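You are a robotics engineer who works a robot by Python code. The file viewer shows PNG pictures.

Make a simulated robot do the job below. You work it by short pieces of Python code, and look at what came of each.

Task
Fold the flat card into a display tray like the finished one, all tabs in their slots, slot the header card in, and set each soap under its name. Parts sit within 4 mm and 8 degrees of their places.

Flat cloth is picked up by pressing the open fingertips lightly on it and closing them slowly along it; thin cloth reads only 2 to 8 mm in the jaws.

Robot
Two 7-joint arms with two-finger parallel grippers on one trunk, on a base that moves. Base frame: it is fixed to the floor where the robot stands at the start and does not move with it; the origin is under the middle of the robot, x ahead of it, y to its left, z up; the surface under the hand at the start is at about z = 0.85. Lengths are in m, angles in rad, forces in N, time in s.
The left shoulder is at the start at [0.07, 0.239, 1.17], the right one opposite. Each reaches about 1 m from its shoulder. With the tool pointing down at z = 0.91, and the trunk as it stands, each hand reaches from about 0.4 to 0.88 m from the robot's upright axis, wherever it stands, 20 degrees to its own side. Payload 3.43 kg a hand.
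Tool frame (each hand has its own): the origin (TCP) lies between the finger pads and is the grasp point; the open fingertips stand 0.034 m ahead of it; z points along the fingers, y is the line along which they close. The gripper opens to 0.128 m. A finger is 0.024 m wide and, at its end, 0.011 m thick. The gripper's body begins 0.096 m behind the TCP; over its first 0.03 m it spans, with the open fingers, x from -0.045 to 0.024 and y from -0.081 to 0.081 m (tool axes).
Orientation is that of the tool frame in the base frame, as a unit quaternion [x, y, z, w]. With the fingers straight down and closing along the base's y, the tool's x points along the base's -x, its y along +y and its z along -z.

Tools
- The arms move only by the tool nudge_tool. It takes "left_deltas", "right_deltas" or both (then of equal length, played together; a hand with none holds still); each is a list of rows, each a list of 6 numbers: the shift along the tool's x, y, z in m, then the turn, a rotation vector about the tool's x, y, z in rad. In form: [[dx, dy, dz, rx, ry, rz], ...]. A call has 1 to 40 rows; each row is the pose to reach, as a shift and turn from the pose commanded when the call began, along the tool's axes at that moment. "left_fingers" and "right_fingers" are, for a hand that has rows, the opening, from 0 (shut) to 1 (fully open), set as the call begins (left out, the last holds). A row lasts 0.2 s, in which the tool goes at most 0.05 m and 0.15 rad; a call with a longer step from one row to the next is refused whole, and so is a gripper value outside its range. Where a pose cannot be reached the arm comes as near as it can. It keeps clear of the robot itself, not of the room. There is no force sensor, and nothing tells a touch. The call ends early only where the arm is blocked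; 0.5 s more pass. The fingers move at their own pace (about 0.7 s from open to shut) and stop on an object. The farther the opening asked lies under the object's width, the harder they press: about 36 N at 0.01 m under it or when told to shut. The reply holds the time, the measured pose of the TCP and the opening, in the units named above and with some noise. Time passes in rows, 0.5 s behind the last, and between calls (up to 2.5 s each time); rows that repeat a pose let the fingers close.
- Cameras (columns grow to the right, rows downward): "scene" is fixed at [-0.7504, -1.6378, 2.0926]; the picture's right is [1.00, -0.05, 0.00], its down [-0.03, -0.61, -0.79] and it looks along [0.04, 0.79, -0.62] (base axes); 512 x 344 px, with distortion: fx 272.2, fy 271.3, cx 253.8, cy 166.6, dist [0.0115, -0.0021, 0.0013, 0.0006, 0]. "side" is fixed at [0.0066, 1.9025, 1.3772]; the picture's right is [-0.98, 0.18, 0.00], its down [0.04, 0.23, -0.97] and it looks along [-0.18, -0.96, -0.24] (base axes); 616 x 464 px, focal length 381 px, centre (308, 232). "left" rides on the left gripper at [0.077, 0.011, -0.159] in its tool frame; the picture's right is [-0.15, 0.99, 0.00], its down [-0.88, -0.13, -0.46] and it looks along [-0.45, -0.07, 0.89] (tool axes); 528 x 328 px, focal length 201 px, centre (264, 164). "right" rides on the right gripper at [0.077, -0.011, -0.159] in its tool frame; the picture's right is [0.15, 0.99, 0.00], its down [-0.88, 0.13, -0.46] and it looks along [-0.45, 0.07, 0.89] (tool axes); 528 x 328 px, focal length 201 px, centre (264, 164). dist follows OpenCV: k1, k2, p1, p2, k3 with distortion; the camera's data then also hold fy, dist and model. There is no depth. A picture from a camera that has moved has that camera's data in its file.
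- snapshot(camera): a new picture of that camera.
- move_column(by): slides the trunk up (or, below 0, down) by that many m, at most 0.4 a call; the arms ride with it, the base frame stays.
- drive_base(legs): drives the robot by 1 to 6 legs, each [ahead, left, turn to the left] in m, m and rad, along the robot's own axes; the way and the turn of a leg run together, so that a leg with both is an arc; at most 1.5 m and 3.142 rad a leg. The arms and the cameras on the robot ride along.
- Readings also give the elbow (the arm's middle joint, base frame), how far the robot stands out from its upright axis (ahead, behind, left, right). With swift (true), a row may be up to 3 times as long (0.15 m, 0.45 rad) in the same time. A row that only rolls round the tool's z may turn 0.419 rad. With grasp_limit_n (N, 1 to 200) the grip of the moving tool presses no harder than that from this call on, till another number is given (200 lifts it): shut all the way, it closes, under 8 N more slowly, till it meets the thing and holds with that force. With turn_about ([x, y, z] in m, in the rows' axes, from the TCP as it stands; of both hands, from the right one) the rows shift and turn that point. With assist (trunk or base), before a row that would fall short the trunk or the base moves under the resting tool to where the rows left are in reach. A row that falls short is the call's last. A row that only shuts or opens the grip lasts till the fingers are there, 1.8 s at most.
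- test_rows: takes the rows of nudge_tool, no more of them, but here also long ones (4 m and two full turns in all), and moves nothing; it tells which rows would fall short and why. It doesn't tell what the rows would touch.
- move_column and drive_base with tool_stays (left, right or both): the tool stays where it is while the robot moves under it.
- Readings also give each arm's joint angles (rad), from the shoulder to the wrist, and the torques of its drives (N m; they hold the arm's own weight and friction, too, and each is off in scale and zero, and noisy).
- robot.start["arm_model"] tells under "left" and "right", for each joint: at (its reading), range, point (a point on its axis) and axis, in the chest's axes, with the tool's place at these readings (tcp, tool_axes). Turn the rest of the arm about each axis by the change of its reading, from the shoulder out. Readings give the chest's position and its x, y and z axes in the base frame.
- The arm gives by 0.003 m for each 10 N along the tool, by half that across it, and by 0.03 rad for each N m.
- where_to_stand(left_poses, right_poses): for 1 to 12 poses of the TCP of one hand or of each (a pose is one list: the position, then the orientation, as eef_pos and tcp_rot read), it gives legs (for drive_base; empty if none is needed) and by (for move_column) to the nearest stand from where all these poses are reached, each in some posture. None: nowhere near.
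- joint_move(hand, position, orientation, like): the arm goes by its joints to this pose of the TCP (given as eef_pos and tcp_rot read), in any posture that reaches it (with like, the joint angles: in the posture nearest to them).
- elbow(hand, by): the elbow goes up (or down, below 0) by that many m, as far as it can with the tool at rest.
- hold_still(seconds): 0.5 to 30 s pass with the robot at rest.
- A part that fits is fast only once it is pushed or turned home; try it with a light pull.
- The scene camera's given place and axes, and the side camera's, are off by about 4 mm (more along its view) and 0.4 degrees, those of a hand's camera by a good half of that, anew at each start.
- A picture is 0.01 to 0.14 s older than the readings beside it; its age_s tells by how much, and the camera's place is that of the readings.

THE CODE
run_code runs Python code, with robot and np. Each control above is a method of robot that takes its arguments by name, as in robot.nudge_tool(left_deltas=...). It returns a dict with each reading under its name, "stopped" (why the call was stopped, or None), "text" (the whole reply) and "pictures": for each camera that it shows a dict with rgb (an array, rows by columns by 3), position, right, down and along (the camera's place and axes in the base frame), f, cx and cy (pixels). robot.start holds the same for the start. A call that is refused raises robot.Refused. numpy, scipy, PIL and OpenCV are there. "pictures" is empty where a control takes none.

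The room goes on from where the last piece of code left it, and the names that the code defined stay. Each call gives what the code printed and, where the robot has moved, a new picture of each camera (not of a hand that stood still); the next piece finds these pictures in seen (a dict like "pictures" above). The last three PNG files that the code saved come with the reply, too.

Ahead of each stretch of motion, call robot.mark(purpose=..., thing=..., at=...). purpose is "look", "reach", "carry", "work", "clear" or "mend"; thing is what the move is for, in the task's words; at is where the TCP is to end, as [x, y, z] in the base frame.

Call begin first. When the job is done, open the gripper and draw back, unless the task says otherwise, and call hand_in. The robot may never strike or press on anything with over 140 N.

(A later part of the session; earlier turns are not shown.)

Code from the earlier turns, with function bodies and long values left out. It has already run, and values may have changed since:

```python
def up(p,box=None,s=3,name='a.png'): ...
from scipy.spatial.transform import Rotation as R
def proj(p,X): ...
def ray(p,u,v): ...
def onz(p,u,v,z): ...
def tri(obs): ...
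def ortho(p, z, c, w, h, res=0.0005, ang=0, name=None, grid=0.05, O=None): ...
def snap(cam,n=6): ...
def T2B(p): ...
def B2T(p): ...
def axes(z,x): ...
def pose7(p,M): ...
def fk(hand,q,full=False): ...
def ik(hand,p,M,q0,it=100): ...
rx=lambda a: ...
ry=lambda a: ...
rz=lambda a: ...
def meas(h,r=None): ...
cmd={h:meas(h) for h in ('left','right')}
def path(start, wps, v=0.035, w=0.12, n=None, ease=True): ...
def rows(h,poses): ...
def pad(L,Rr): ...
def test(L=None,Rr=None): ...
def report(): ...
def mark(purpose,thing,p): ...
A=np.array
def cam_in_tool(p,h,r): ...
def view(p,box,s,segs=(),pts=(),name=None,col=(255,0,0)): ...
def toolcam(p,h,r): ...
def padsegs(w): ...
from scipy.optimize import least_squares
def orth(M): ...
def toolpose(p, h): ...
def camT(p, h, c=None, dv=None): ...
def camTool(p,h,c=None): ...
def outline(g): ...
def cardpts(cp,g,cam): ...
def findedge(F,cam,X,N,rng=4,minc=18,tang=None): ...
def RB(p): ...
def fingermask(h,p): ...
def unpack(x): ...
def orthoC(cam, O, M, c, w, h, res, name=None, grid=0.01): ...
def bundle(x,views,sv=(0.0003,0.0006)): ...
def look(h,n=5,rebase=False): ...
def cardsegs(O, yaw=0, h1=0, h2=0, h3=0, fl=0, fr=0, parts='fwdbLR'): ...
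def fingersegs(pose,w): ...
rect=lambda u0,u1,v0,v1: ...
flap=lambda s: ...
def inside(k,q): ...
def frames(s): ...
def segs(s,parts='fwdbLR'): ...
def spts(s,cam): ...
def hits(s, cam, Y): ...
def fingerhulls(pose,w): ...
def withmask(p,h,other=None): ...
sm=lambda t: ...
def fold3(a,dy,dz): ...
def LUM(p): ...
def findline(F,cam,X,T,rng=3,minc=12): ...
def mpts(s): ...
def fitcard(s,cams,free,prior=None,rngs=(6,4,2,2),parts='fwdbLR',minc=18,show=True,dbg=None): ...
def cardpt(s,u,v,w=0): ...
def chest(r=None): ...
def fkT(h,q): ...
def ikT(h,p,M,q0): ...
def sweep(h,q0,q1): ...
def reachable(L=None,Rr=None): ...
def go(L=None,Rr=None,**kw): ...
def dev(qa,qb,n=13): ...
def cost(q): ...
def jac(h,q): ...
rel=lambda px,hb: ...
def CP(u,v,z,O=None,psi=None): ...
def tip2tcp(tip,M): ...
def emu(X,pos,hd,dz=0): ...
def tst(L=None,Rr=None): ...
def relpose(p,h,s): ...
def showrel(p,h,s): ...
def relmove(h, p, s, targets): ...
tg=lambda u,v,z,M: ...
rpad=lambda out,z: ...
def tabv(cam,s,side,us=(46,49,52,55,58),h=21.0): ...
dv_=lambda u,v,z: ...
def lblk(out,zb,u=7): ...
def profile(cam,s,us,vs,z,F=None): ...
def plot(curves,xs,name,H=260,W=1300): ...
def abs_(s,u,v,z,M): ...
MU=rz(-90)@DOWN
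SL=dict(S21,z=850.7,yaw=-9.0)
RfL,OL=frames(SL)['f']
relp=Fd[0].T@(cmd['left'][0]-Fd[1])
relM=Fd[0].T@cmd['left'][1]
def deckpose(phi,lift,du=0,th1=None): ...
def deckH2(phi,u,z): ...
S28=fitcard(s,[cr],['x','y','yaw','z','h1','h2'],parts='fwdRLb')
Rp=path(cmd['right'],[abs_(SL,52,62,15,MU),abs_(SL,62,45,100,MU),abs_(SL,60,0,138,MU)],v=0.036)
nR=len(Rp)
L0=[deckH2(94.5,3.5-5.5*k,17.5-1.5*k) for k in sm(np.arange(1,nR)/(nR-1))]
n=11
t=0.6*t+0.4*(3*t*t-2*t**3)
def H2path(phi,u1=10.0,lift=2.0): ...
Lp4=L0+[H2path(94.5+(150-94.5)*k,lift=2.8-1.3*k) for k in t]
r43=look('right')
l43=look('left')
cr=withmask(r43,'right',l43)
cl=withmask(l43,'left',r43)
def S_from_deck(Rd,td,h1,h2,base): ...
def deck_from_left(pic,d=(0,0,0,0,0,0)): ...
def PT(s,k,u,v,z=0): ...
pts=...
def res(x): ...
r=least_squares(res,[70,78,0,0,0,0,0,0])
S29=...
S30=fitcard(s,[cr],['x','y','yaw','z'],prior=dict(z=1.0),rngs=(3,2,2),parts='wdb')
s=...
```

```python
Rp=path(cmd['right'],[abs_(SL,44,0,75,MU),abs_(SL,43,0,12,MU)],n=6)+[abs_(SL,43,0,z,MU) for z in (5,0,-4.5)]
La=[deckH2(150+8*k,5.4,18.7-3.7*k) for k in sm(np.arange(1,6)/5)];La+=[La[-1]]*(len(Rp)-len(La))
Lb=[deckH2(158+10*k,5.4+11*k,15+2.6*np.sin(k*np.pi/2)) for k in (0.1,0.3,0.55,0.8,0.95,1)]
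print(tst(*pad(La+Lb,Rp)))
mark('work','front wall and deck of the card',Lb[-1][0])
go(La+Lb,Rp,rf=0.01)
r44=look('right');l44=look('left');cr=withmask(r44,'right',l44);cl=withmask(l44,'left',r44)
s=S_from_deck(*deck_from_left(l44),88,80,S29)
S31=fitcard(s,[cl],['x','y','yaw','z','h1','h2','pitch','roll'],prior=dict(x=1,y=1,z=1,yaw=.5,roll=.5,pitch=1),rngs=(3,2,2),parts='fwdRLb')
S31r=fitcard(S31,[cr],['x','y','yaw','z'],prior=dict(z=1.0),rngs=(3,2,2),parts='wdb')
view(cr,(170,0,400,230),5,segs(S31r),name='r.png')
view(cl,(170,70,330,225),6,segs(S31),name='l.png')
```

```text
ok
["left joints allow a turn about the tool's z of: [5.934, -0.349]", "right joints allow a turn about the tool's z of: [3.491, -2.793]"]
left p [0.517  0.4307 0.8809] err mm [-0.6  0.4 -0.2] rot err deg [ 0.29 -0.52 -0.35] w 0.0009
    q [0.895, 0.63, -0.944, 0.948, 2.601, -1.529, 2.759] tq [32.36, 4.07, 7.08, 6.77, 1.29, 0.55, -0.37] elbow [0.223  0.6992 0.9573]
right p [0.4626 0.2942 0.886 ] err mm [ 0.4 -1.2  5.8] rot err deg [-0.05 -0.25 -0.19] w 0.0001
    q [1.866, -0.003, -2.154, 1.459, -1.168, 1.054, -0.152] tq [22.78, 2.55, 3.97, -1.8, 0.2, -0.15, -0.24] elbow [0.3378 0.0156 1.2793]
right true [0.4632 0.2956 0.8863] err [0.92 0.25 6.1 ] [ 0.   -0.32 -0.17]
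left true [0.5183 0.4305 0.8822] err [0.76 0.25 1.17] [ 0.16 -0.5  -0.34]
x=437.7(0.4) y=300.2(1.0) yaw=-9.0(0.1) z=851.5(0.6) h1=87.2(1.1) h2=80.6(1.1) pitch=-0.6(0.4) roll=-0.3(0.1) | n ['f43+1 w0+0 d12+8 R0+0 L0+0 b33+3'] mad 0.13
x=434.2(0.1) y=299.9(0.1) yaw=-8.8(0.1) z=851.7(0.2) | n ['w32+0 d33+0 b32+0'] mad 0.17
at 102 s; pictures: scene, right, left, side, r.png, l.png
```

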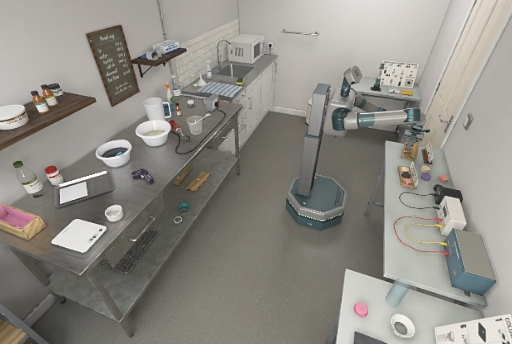

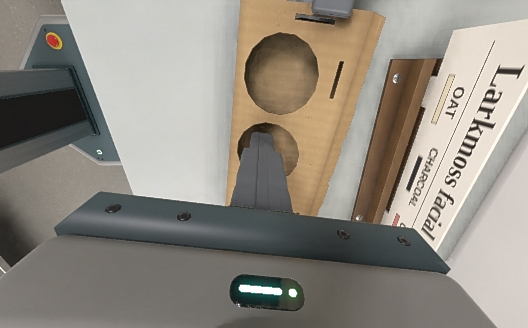

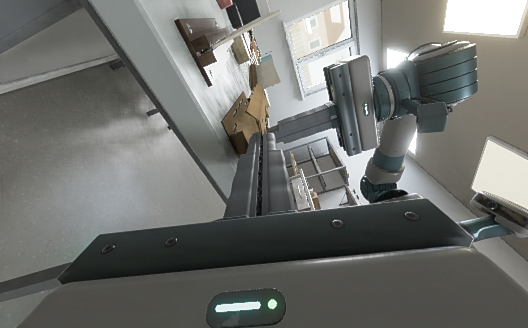

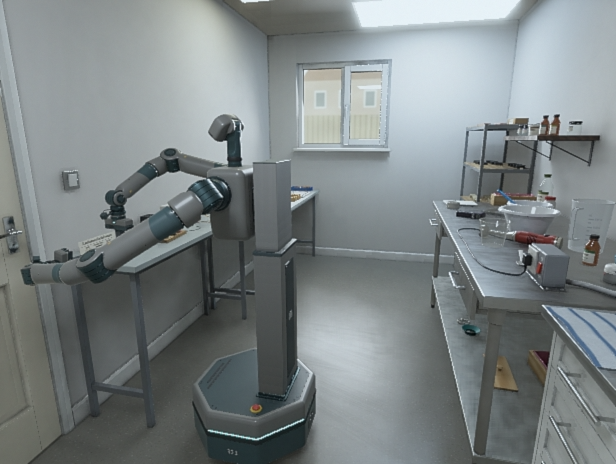

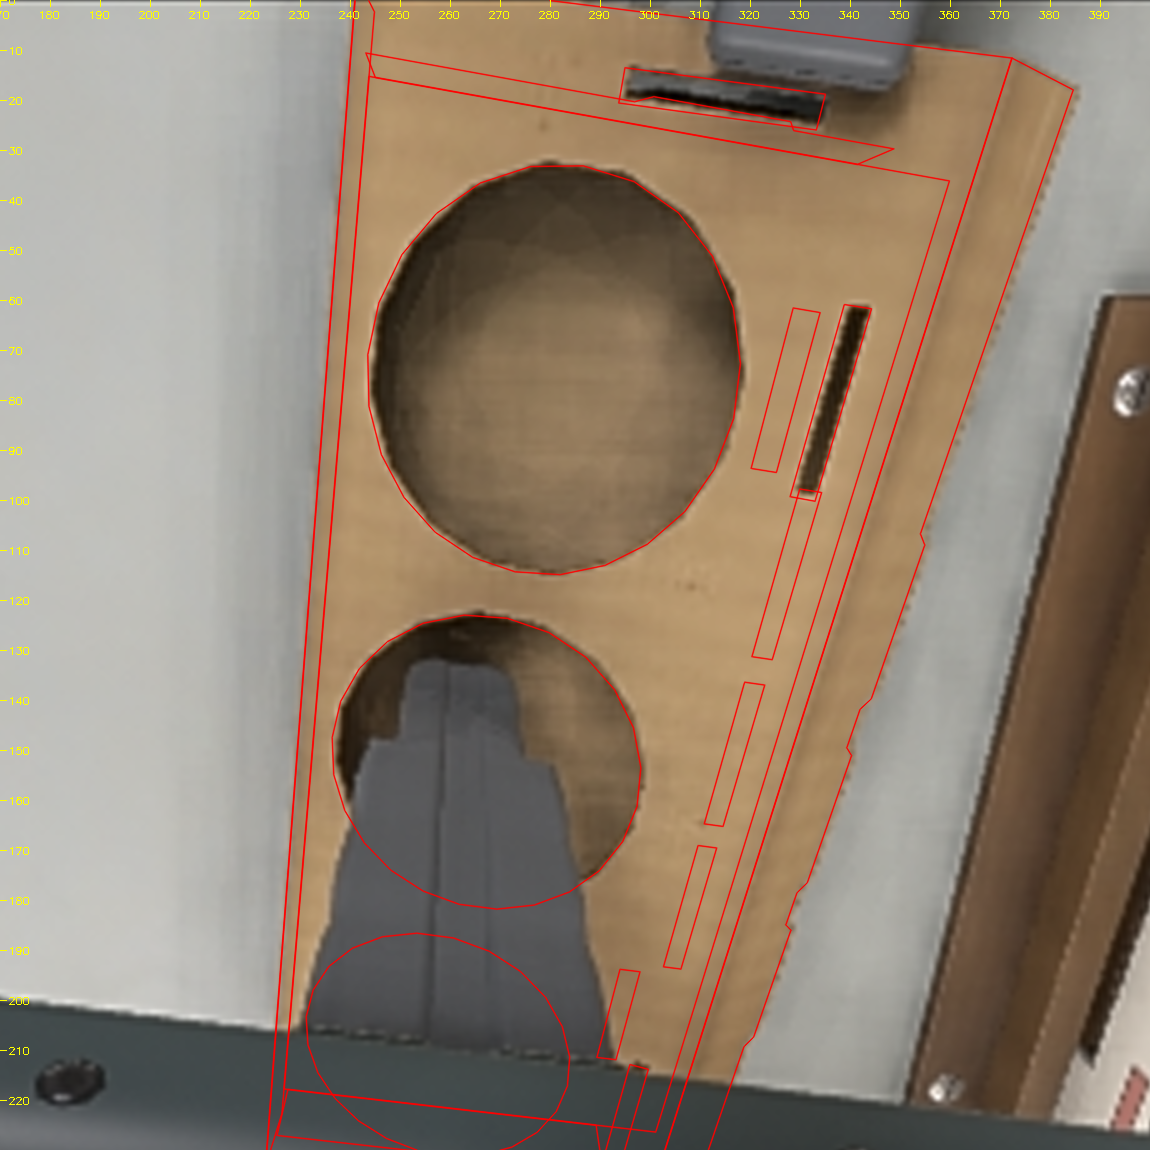

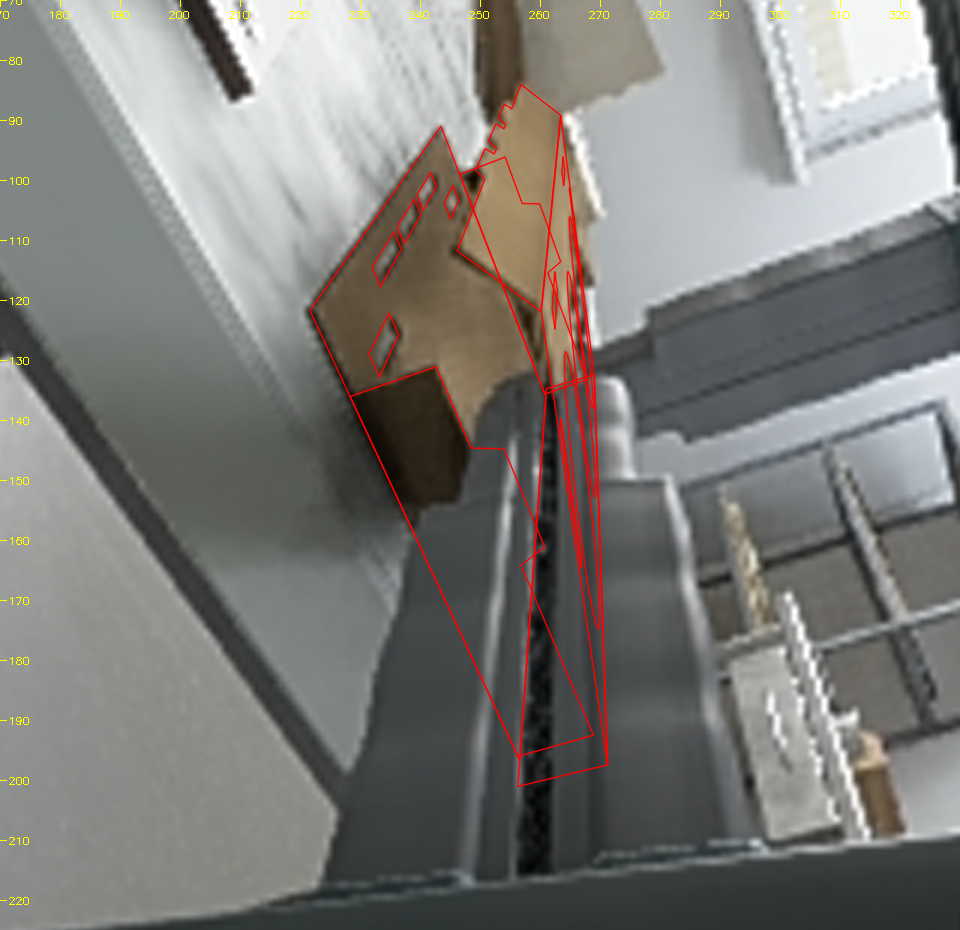

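```python
Lc=[deckH2(168+12.5*k,16.4+1.0*min(1,2*k),17.6) for k in (0.25,0.5,0.7,0.88,1)]
mark('work','deck of the card',Lc[-1][0])
go(Lc,None)
r45=look('right');l45=look('left');cr=withmask(r45,'right',l45);cl=withmask(l45,'left',r45)
s=dict(S31,h1=89,h2=90)
S32=fitcard(s,[cl],['x','y','yaw','z','h1','h2','pitch','roll'],prior=dict(x=1,y=1,z=1,yaw=.5,roll=.5,pitch=1),rngs=(3,2,2),parts='fwdRLb')
S32r=fitcard(dict(S31r,h1=S32['h1'],h2=S32['h2']),[cr],['x','y','yaw','z'],prior=dict(z=1.0),rngs=(3,2,2),parts='wdb')
view(cr,(230,0,390,110),8,name='r.png')
view(cl,(200,70,310,180),9,segs(S32),name='l.png')
view(cl,(200,70,310,180),9,name='l2.png')
```

```text
["left joints allow a turn about the tool's z of: [6.109, -0.175]"]
left p [0.5206 0.4301 0.8683] err mm [0.8 0.2 0.5] rot err deg [ 0.07 -0.69 -0.35] w 0.0013
    q [0.908, 0.613, -0.983, 0.892, 2.618, -1.546, 2.936] tq [32.11, 5.4, 6.79, 7.41, 1.21, 0.43, -0.11] elbow [0.2292 0.6931 0.9594]
right p [0.4626 0.2942 0.8861] err mm [ 0.4 -1.2  5.9] rot err deg [-0.05 -0.25 -0.09] w 0.0001
    q [1.866, -0.003, -2.154, 1.461, -1.168, 1.054, -0.152] tq [22.42, 2.82, 4.0, -1.84, 0.1, -0.24, -0.24] elbow [0.3378 0.0156 1.2793]
right true [0.4632 0.2956 0.8863] err [0.92 0.29 6.07] [ 0.02 -0.3  -0.13]
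left true [0.5201 0.4298 0.8702] err [ 0.28 -0.15  2.39] [ 0.28 -0.42 -0.32]
x=437.0(0.8) y=300.6(1.2) yaw=-8.8(0.3) z=851.8(0.7) h1=95.4(1.7) h2=84.9(1.8) pitch=-1.1(0.6) roll=-0.4(0.2) | n ['f27+3 w0+0 d8+10 R6+0 L0+0 b35+3'] mad 0.13
x=433.2(0.1) y=300.2(0.1) yaw=-8.8(0.1) z=852.3(0.2) | n ['w30+0 d32+0 b35+0'] mad 0.12
at 103 s; pictures: scene, left, side, r.png, l.png, l2.png
```

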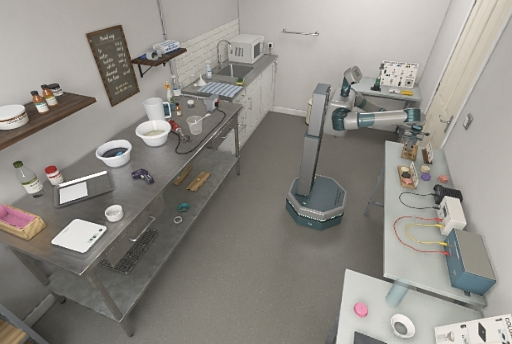

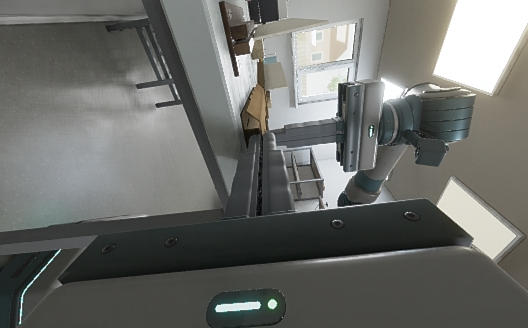

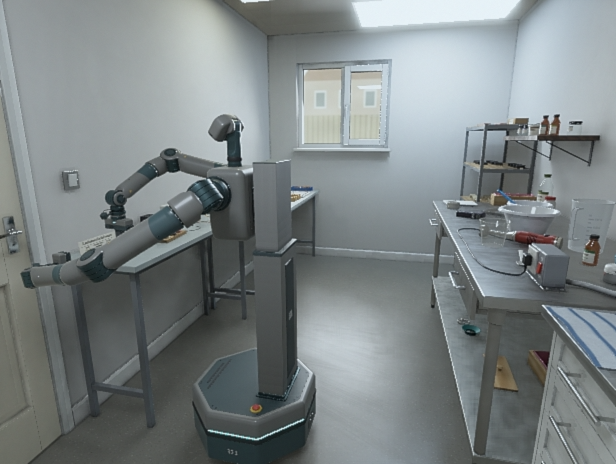

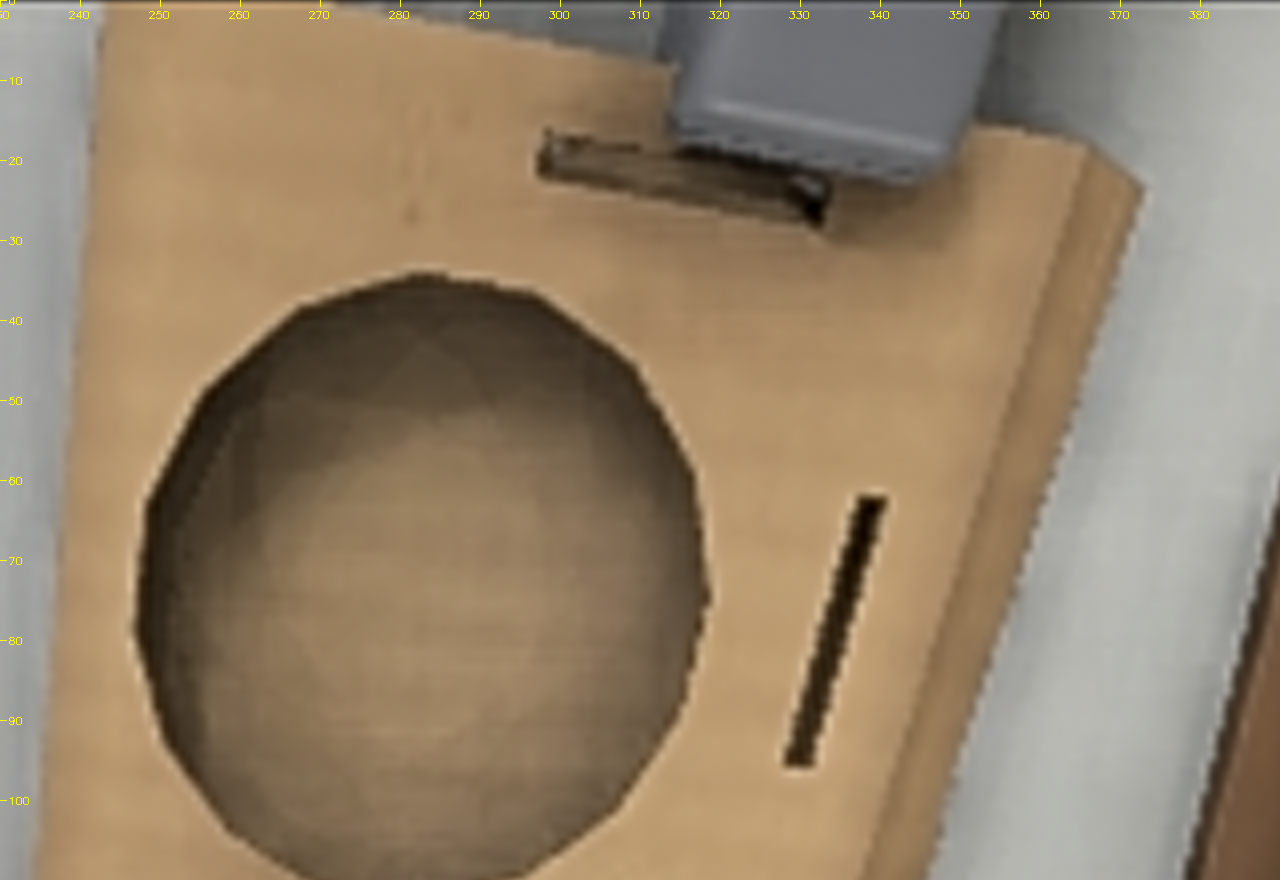

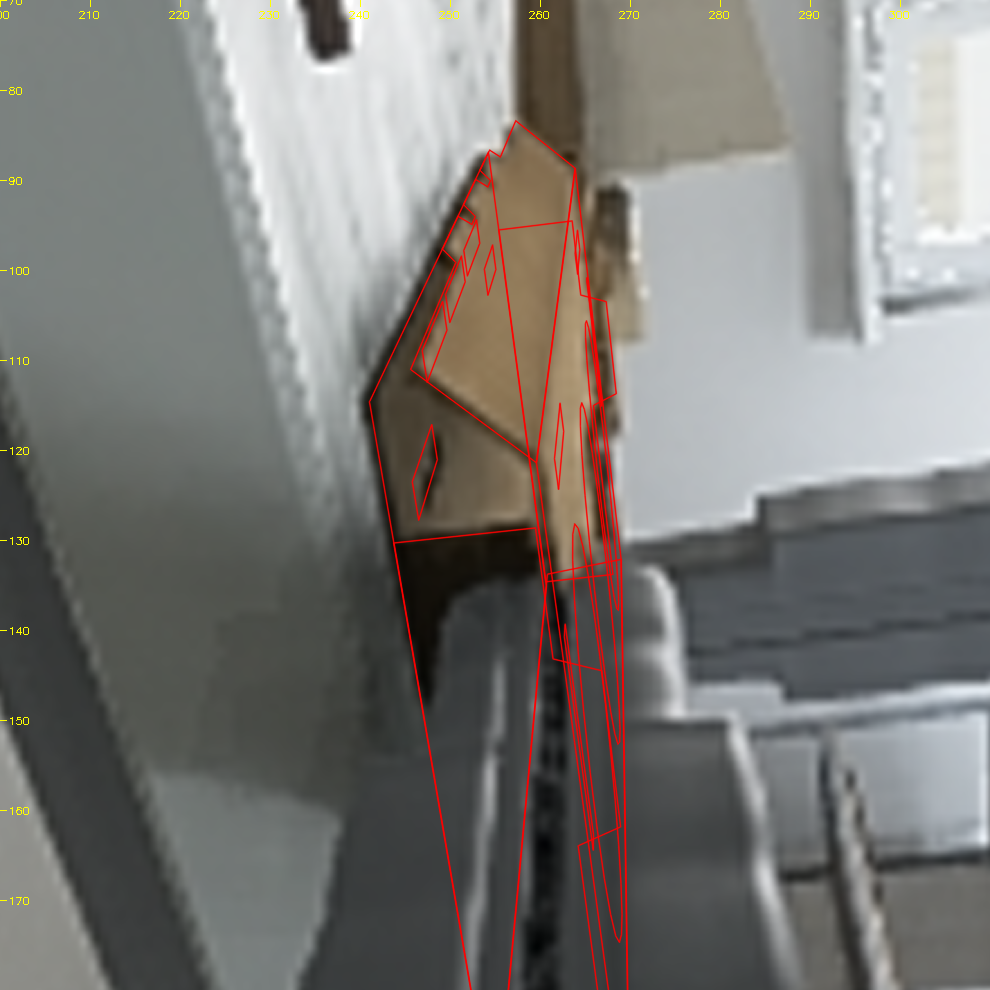

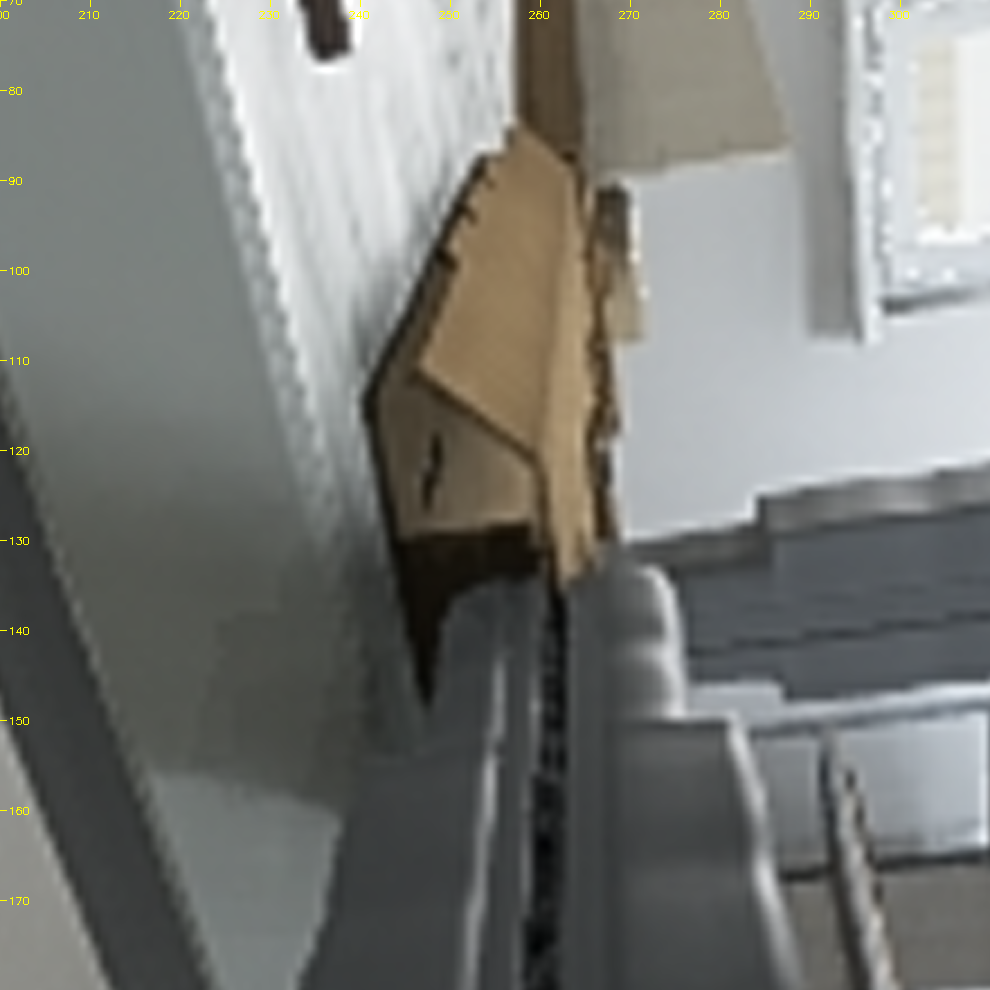

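```python
Rp=path(cmd['right'],[abs_(SL,44,0,28,MU),abs_(SL,52,-20,48,MU),abs_(SL,60,-38,50,MU)],v=0.025)
mark('clear','floor of the card',Rp[-1][0])
go(None,Rp,rf=0.1)
r46=look('right');l46=look('left');cr=withmask(r46,'right',l46);cl=withmask(l46,'left',r46)
S33=fitcard(dict(S32,h1=88,h2=92,x=S32['x']+2),[cl],['x','y','yaw','z','h1','h2','pitch','roll'],prior=dict(x=1,y=1,z=1,yaw=.5,roll=.5,pitch=.5),rngs=(3,2,2),parts='fwdRLb')
S33r=fitcard(dict(S32r,h1=88,h2=92,pitch=0,roll=0,x=435.5),[cr],['x','y','yaw','z','h3'],prior=dict(z=1.0),rngs=(3,2,2),parts='wdb')
showrel(r46,'right',S33r)
view(cr,(170,0,400,230),5,segs(S33r),name='r.png')
view(cr,(190,120,330,220),8,name='r2.png')
view(cl,(200,70,310,180),9,segs(S33),name='l.png')
```

```text
["right joints allow a turn about the tool's z of: [3.491, -2.793]"]
left p [0.5203 0.4305 0.8695] err mm [0.5 0.6 1.7] rot err deg [ 0.31 -0.    0.16] w 0.0011
    q [0.902, 0.62, -0.981, 0.906, 2.623, -1.534, 2.946] tq [28.79, 6.18, 5.63, 6.71, 0.72, -0.03, -0.53] elbow [0.224  0.6968 0.961 ]
right p [0.4732 0.2548 0.9357] err mm [ 0.1 -0.3  1. ] rot err deg [-0.05 -0.25 -0.09] w 0.0129
    q [1.936, 0.096, -2.117, 1.513, -1.141, 1.117, -0.206] tq [30.05, 3.88, 7.48, -4.0, -0.12, -0.3, -0.07] elbow [ 0.3293 -0.0261  1.3118]
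right true [0.475  0.2563 0.9361] err [1.87 1.16 1.36] [ 0.03 -0.15 -0.23]
left true [0.5199 0.4308 0.8692] err [0.09 0.91 1.4 ] [ 0.26 -0.05  0.13]
x=436.0(0.8) y=300.8(1.1) yaw=-7.6(0.3) z=851.7(0.5) h1=106.0(2.0) h2=73.7(2.3) pitch=-1.0(0.5) roll=-1.0(0.2) | n ['f15+3 w0+0 d12+11 R7+0 L0+0 b38+3'] mad 0.37
x=438.3(0.3) y=301.9(0.8) yaw=-8.7(0.1) z=852.7(1.1) h3=44.6(1.9) | n ['w32+0 d34+1 b28+0'] mad 0.1
right tip in card [ 43.2 -39.5  49.4] z-axis [ 0.003  0.001 -1.   ] x-axis [0.009 1.    0.001]
at 104 s; pictures: scene, right, side, r.png, r2.png, l.png
```

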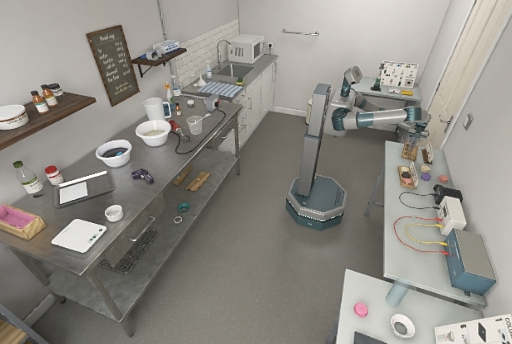

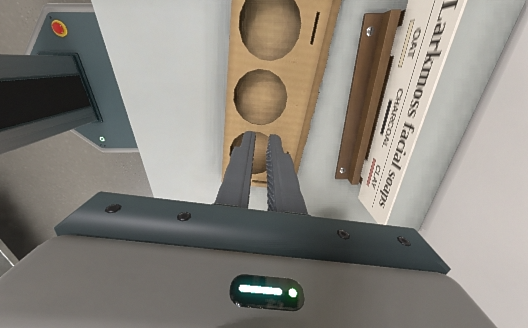

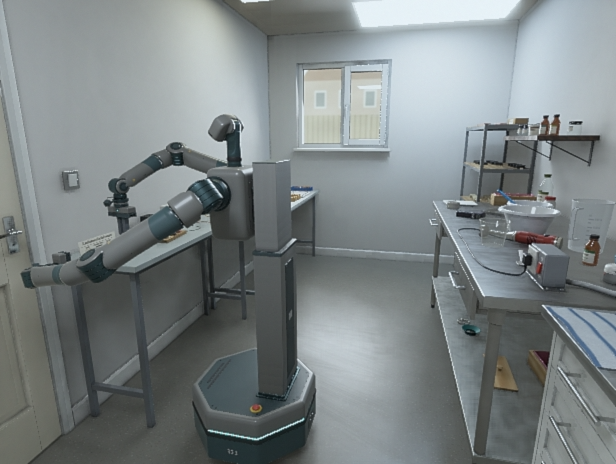

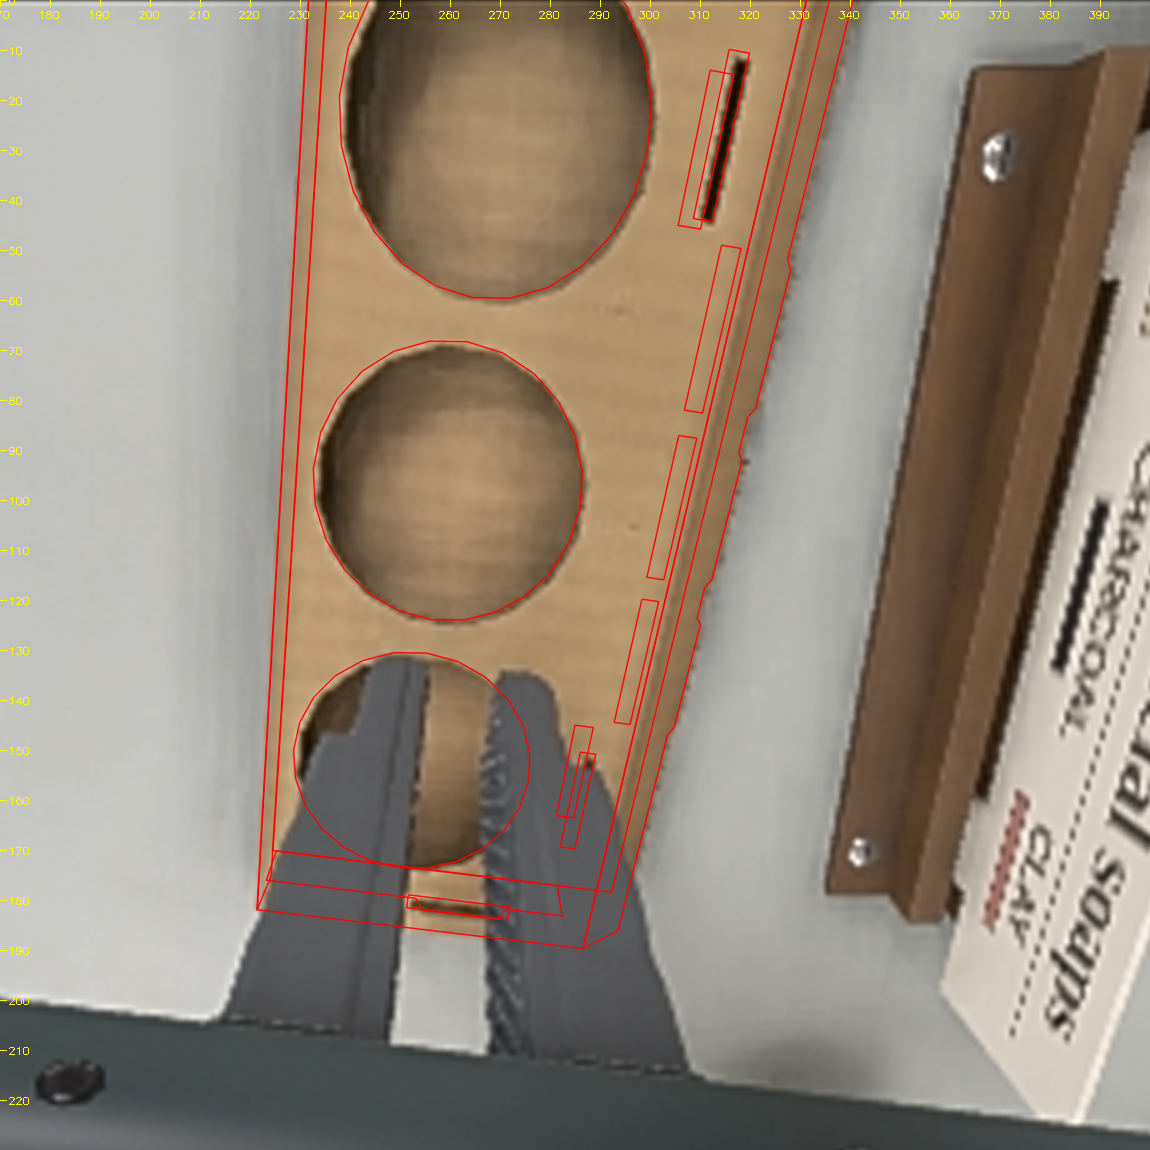

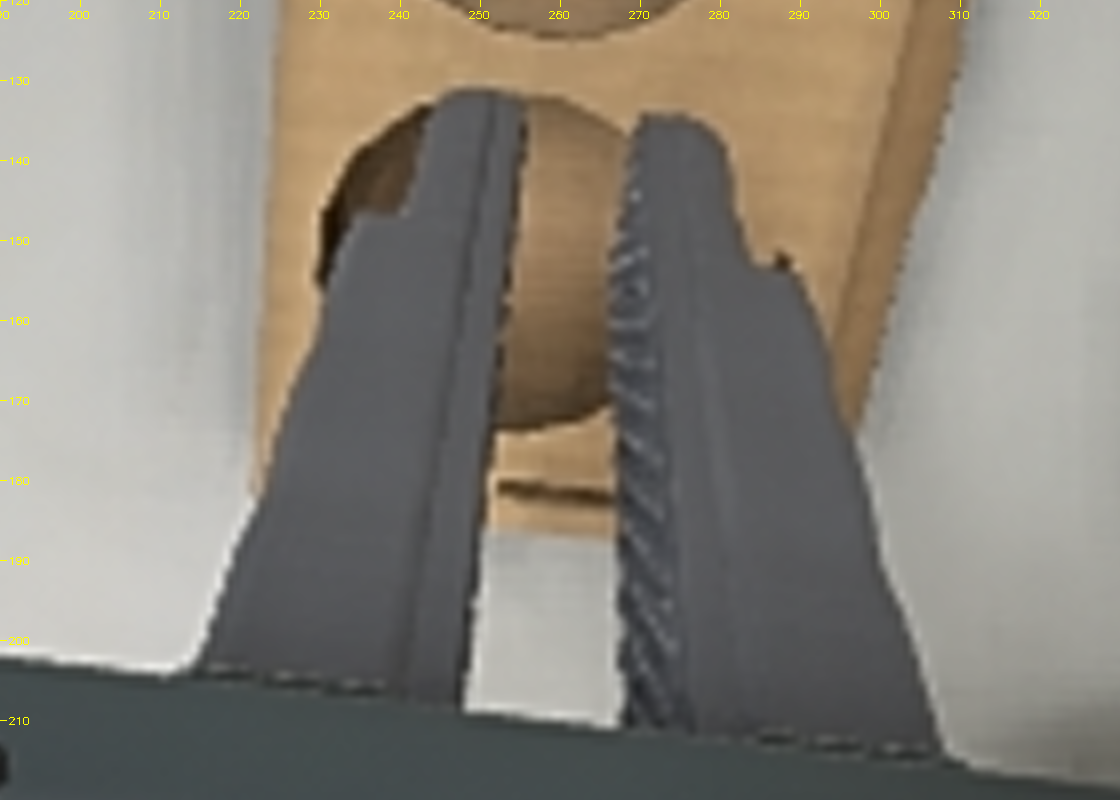

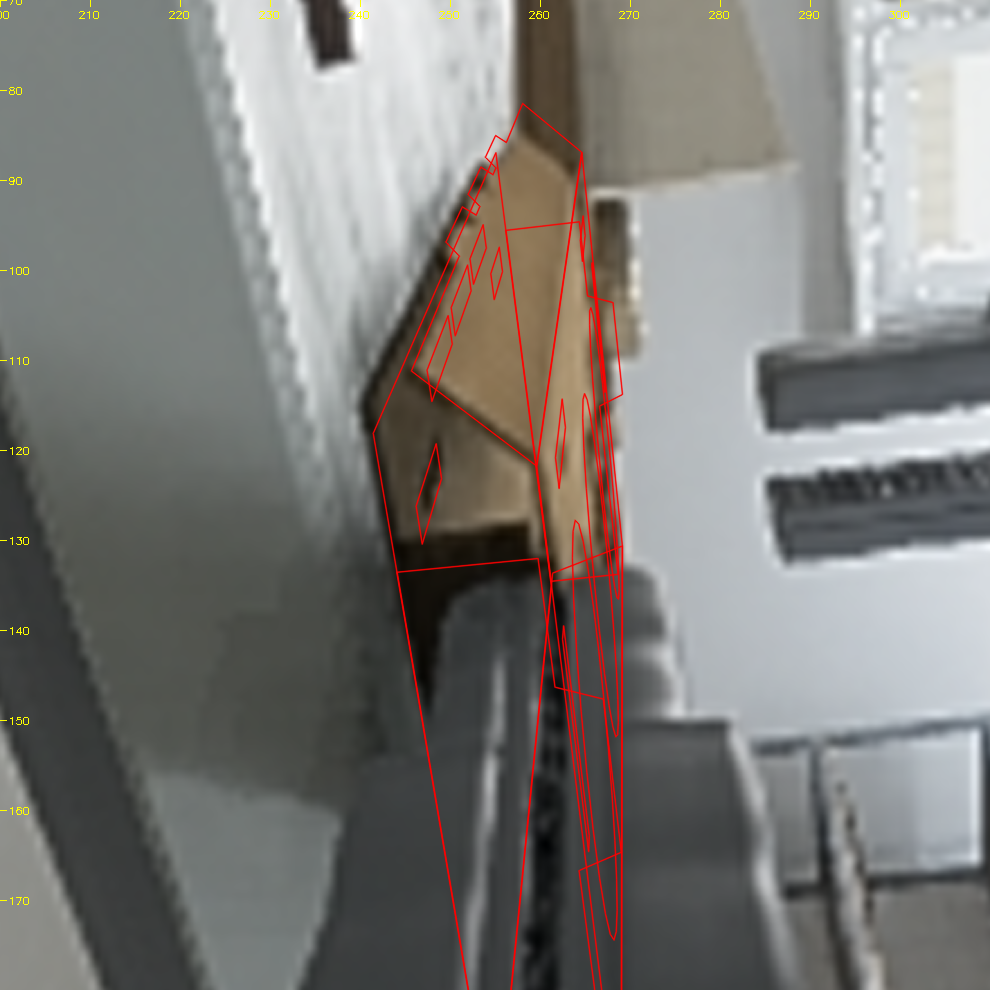

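```python
p0,M0=cmd['right'];pq=p0+dv_(0.3,1,0)
Rp=[(A([pq[0],pq[1],z]),M0) for z in (0.932,0.928,0.923,0.917,0.908,0.897,0.8905,0.8885)]
mark('reach','back wall of the card',Rp[-1][0])
go(None,Rp,rf=1.0,quiet=True)
r47=look('right');l47=look('left');cr=withmask(r47,'right',l47);cl=withmask(l47,'left',r47)
S34r=fitcard(dict(S33r,h3=46),[cr],['x','y','yaw','z'],prior=dict(z=1.0),rngs=(3,2,2),parts='wdb')
showrel(r47,'right',S34r)
view(cr,(150,0,400,230),5,segs(S34r),name='r.png')
view(cl,(200,70,310,180),9,name='l.png')
```

```text
["right joints allow a turn about the tool's z of: [3.491, -2.793]"]
right true [0.4727 0.2576 0.8888] err [-0.88  1.54  0.27] [-0.27  0.1  -0.23]
left true [0.5199 0.4307 0.8691] err [0.11 0.77 1.32] [ 0.24 -0.06  0.1 ]
x=436.0(0.1) y=302.8(0.4) yaw=-8.7(0.0) z=852.3(0.2) | n ['w36+0 d36+2 b35+0'] mad 0.13
right tip in card [ 43.  -39.3   2.5] z-axis [-0.001 -0.005 -1.   ] x-axis [ 0.01   1.    -0.005]
at 106 s; pictures: scene, right, side, r.png, l.png
```

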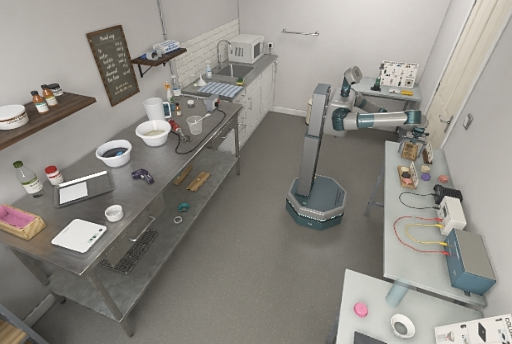

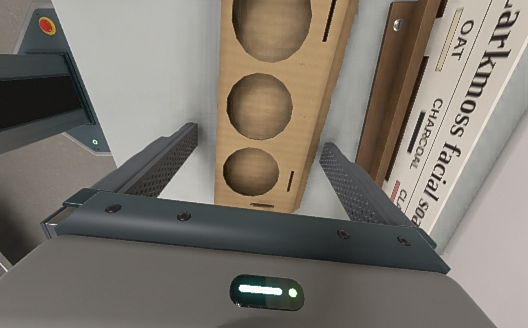

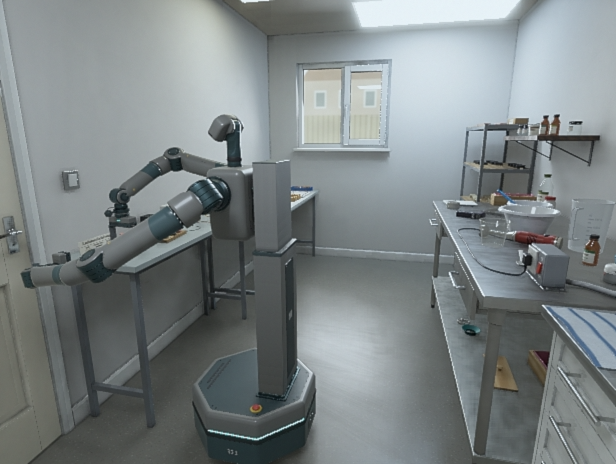

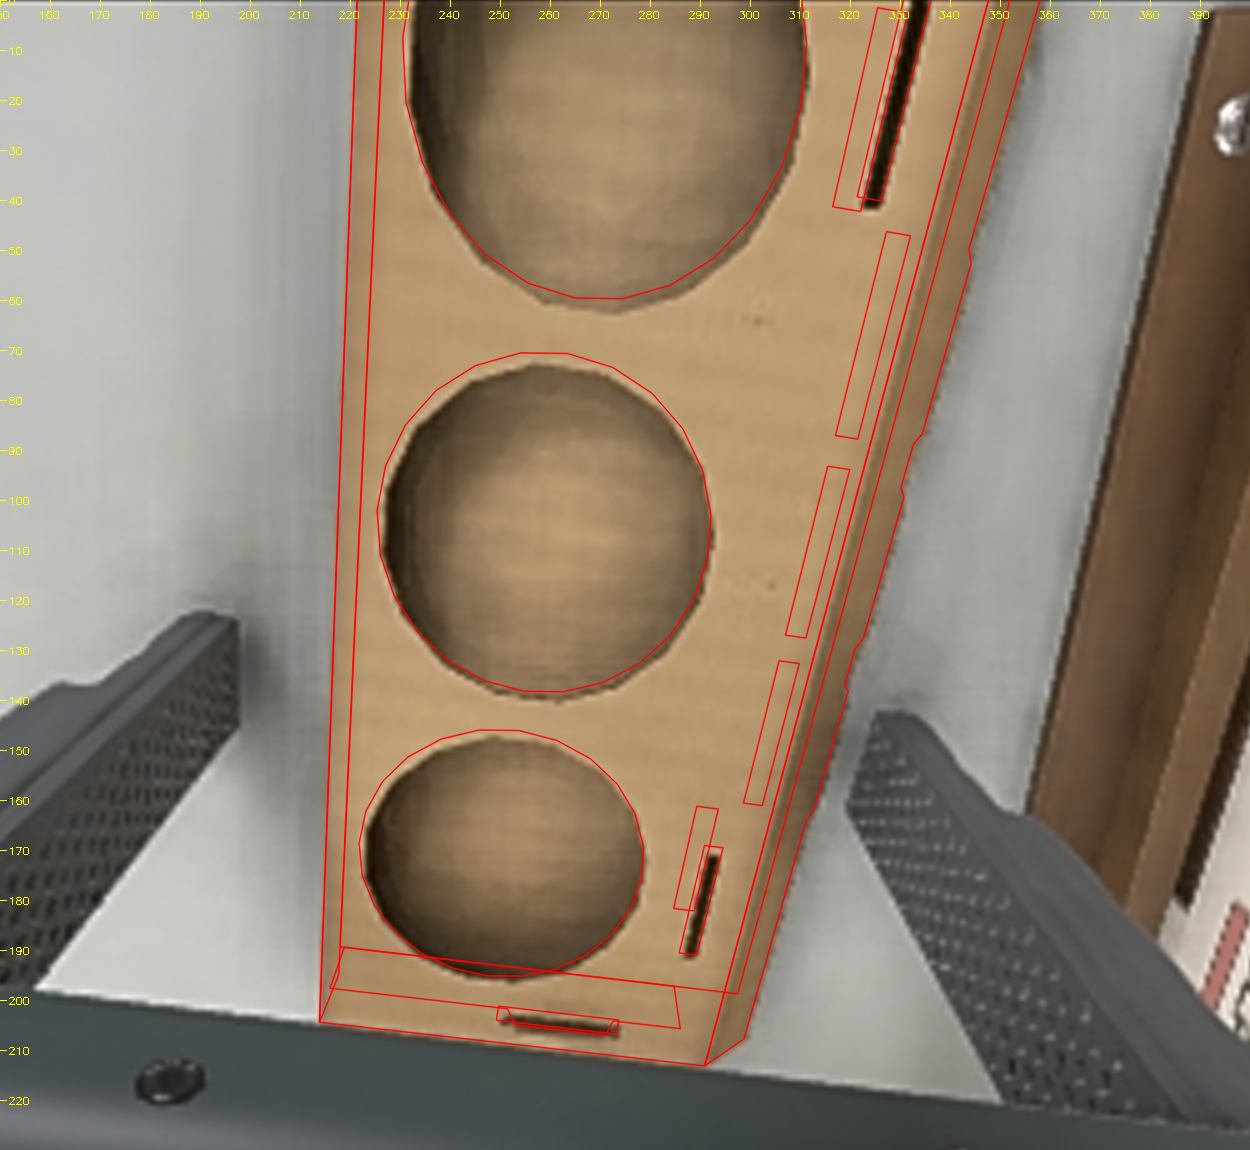

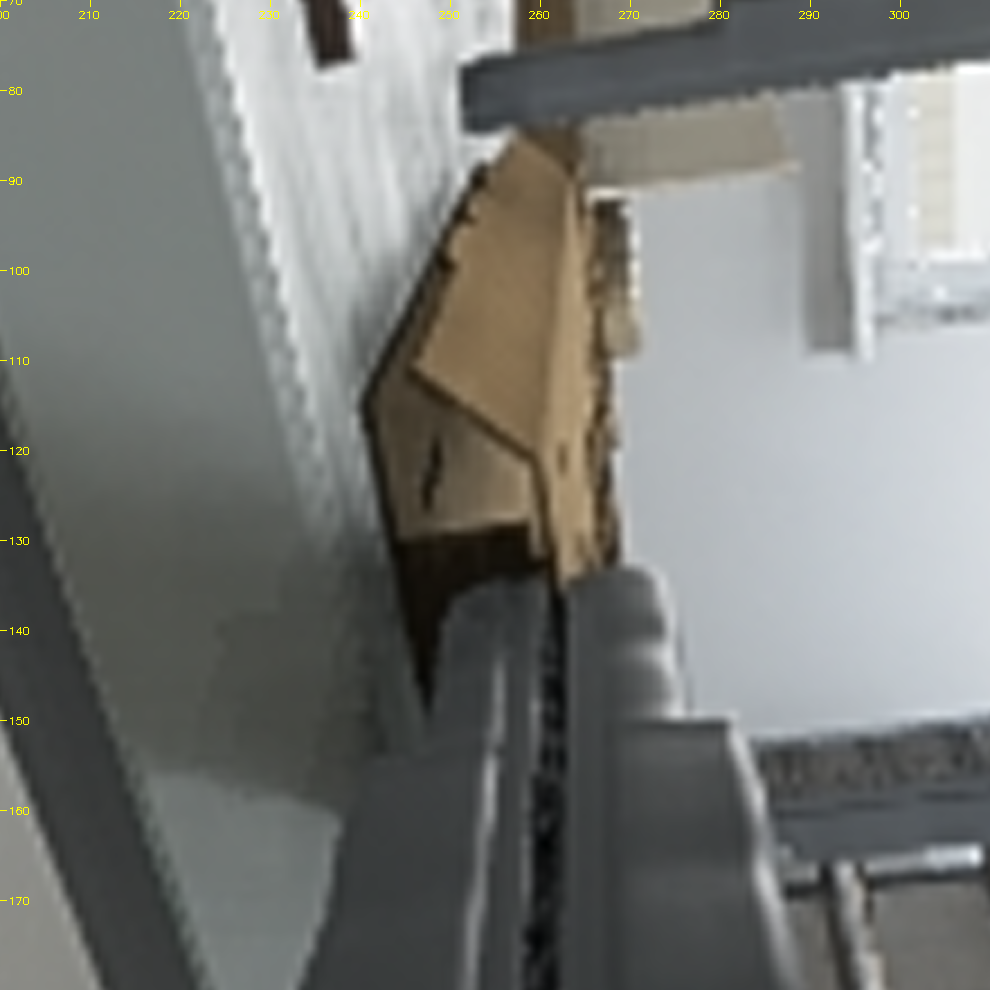

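```python
p0,M0=cmd['right']
mark('work','back wall of the card',p0)
go(None,[(p0+dv_(0.5,0,0),M0)],rf=0.738,grasp_limit_n=16)
r48=look('right');l48=look('left');cr=withmask(r48,'right',l48);cl=withmask(l48,'left',r48)
S35r=fitcard(dict(S34r,h3=76,y=S34r['y']-1.5),[cr],['x','y','yaw','z'],prior=dict(z=1.0),rngs=(3,2,2),parts='wd')
showrel(r48,'right',S35r)
view(cr,(150,0,400,230),5,segs(S35r,'db'),name='r.png')
view(cl,(200,70,310,180),9,name='l.png')
```

```text
["right joints allow a turn about the tool's z of: [3.491, -2.793]"]
left p [0.5199 0.4307 0.8697] err mm [0.1 0.8 1.9] rot err deg [ 0.15 -0.02 -0.2 ] w 0.0011
    q [0.906, 0.618, -0.981, 0.899, 2.623, -1.543, 2.944] tq [28.58, 5.14, 4.96, 6.82, 0.58, 0.39, -0.61] elbow [0.2269 0.696  0.9594]
right p [0.4742 0.2556 0.8881] err mm [ 0.1 -0.4 -0.4] rot err deg [-0.27  0.21  0.06] w 0.0966
    q [1.871, 0.073, -2.159, 1.494, -1.182, 1.063, -0.197] tq [28.59, 1.51, 8.7, -3.27, 0.4, -0.69, -0.3] elbow [ 0.3356 -0.0172  1.2806]
right true [0.4742 0.2559 0.8891] err [ 0.13 -0.14  0.61] [-0.22  0.26 -0.05]
left true [0.5214 0.4293 0.8688] err [ 1.55 -0.62  1.05] [ 0.19 -0.06 -0.23]
x=435.7(0.2) y=304.7(0.5) yaw=-9.8(0.1) z=859.8(0.5) | n ['w27+0 d30+3'] mad 0.16
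right tip in card [ 46.1 -41.7  -4.7] z-axis [-0.004 -0.005 -1.   ] x-axis [-0.013  1.    -0.005]
at 109 s; pictures: scene, right, side, r.png, l.png
```

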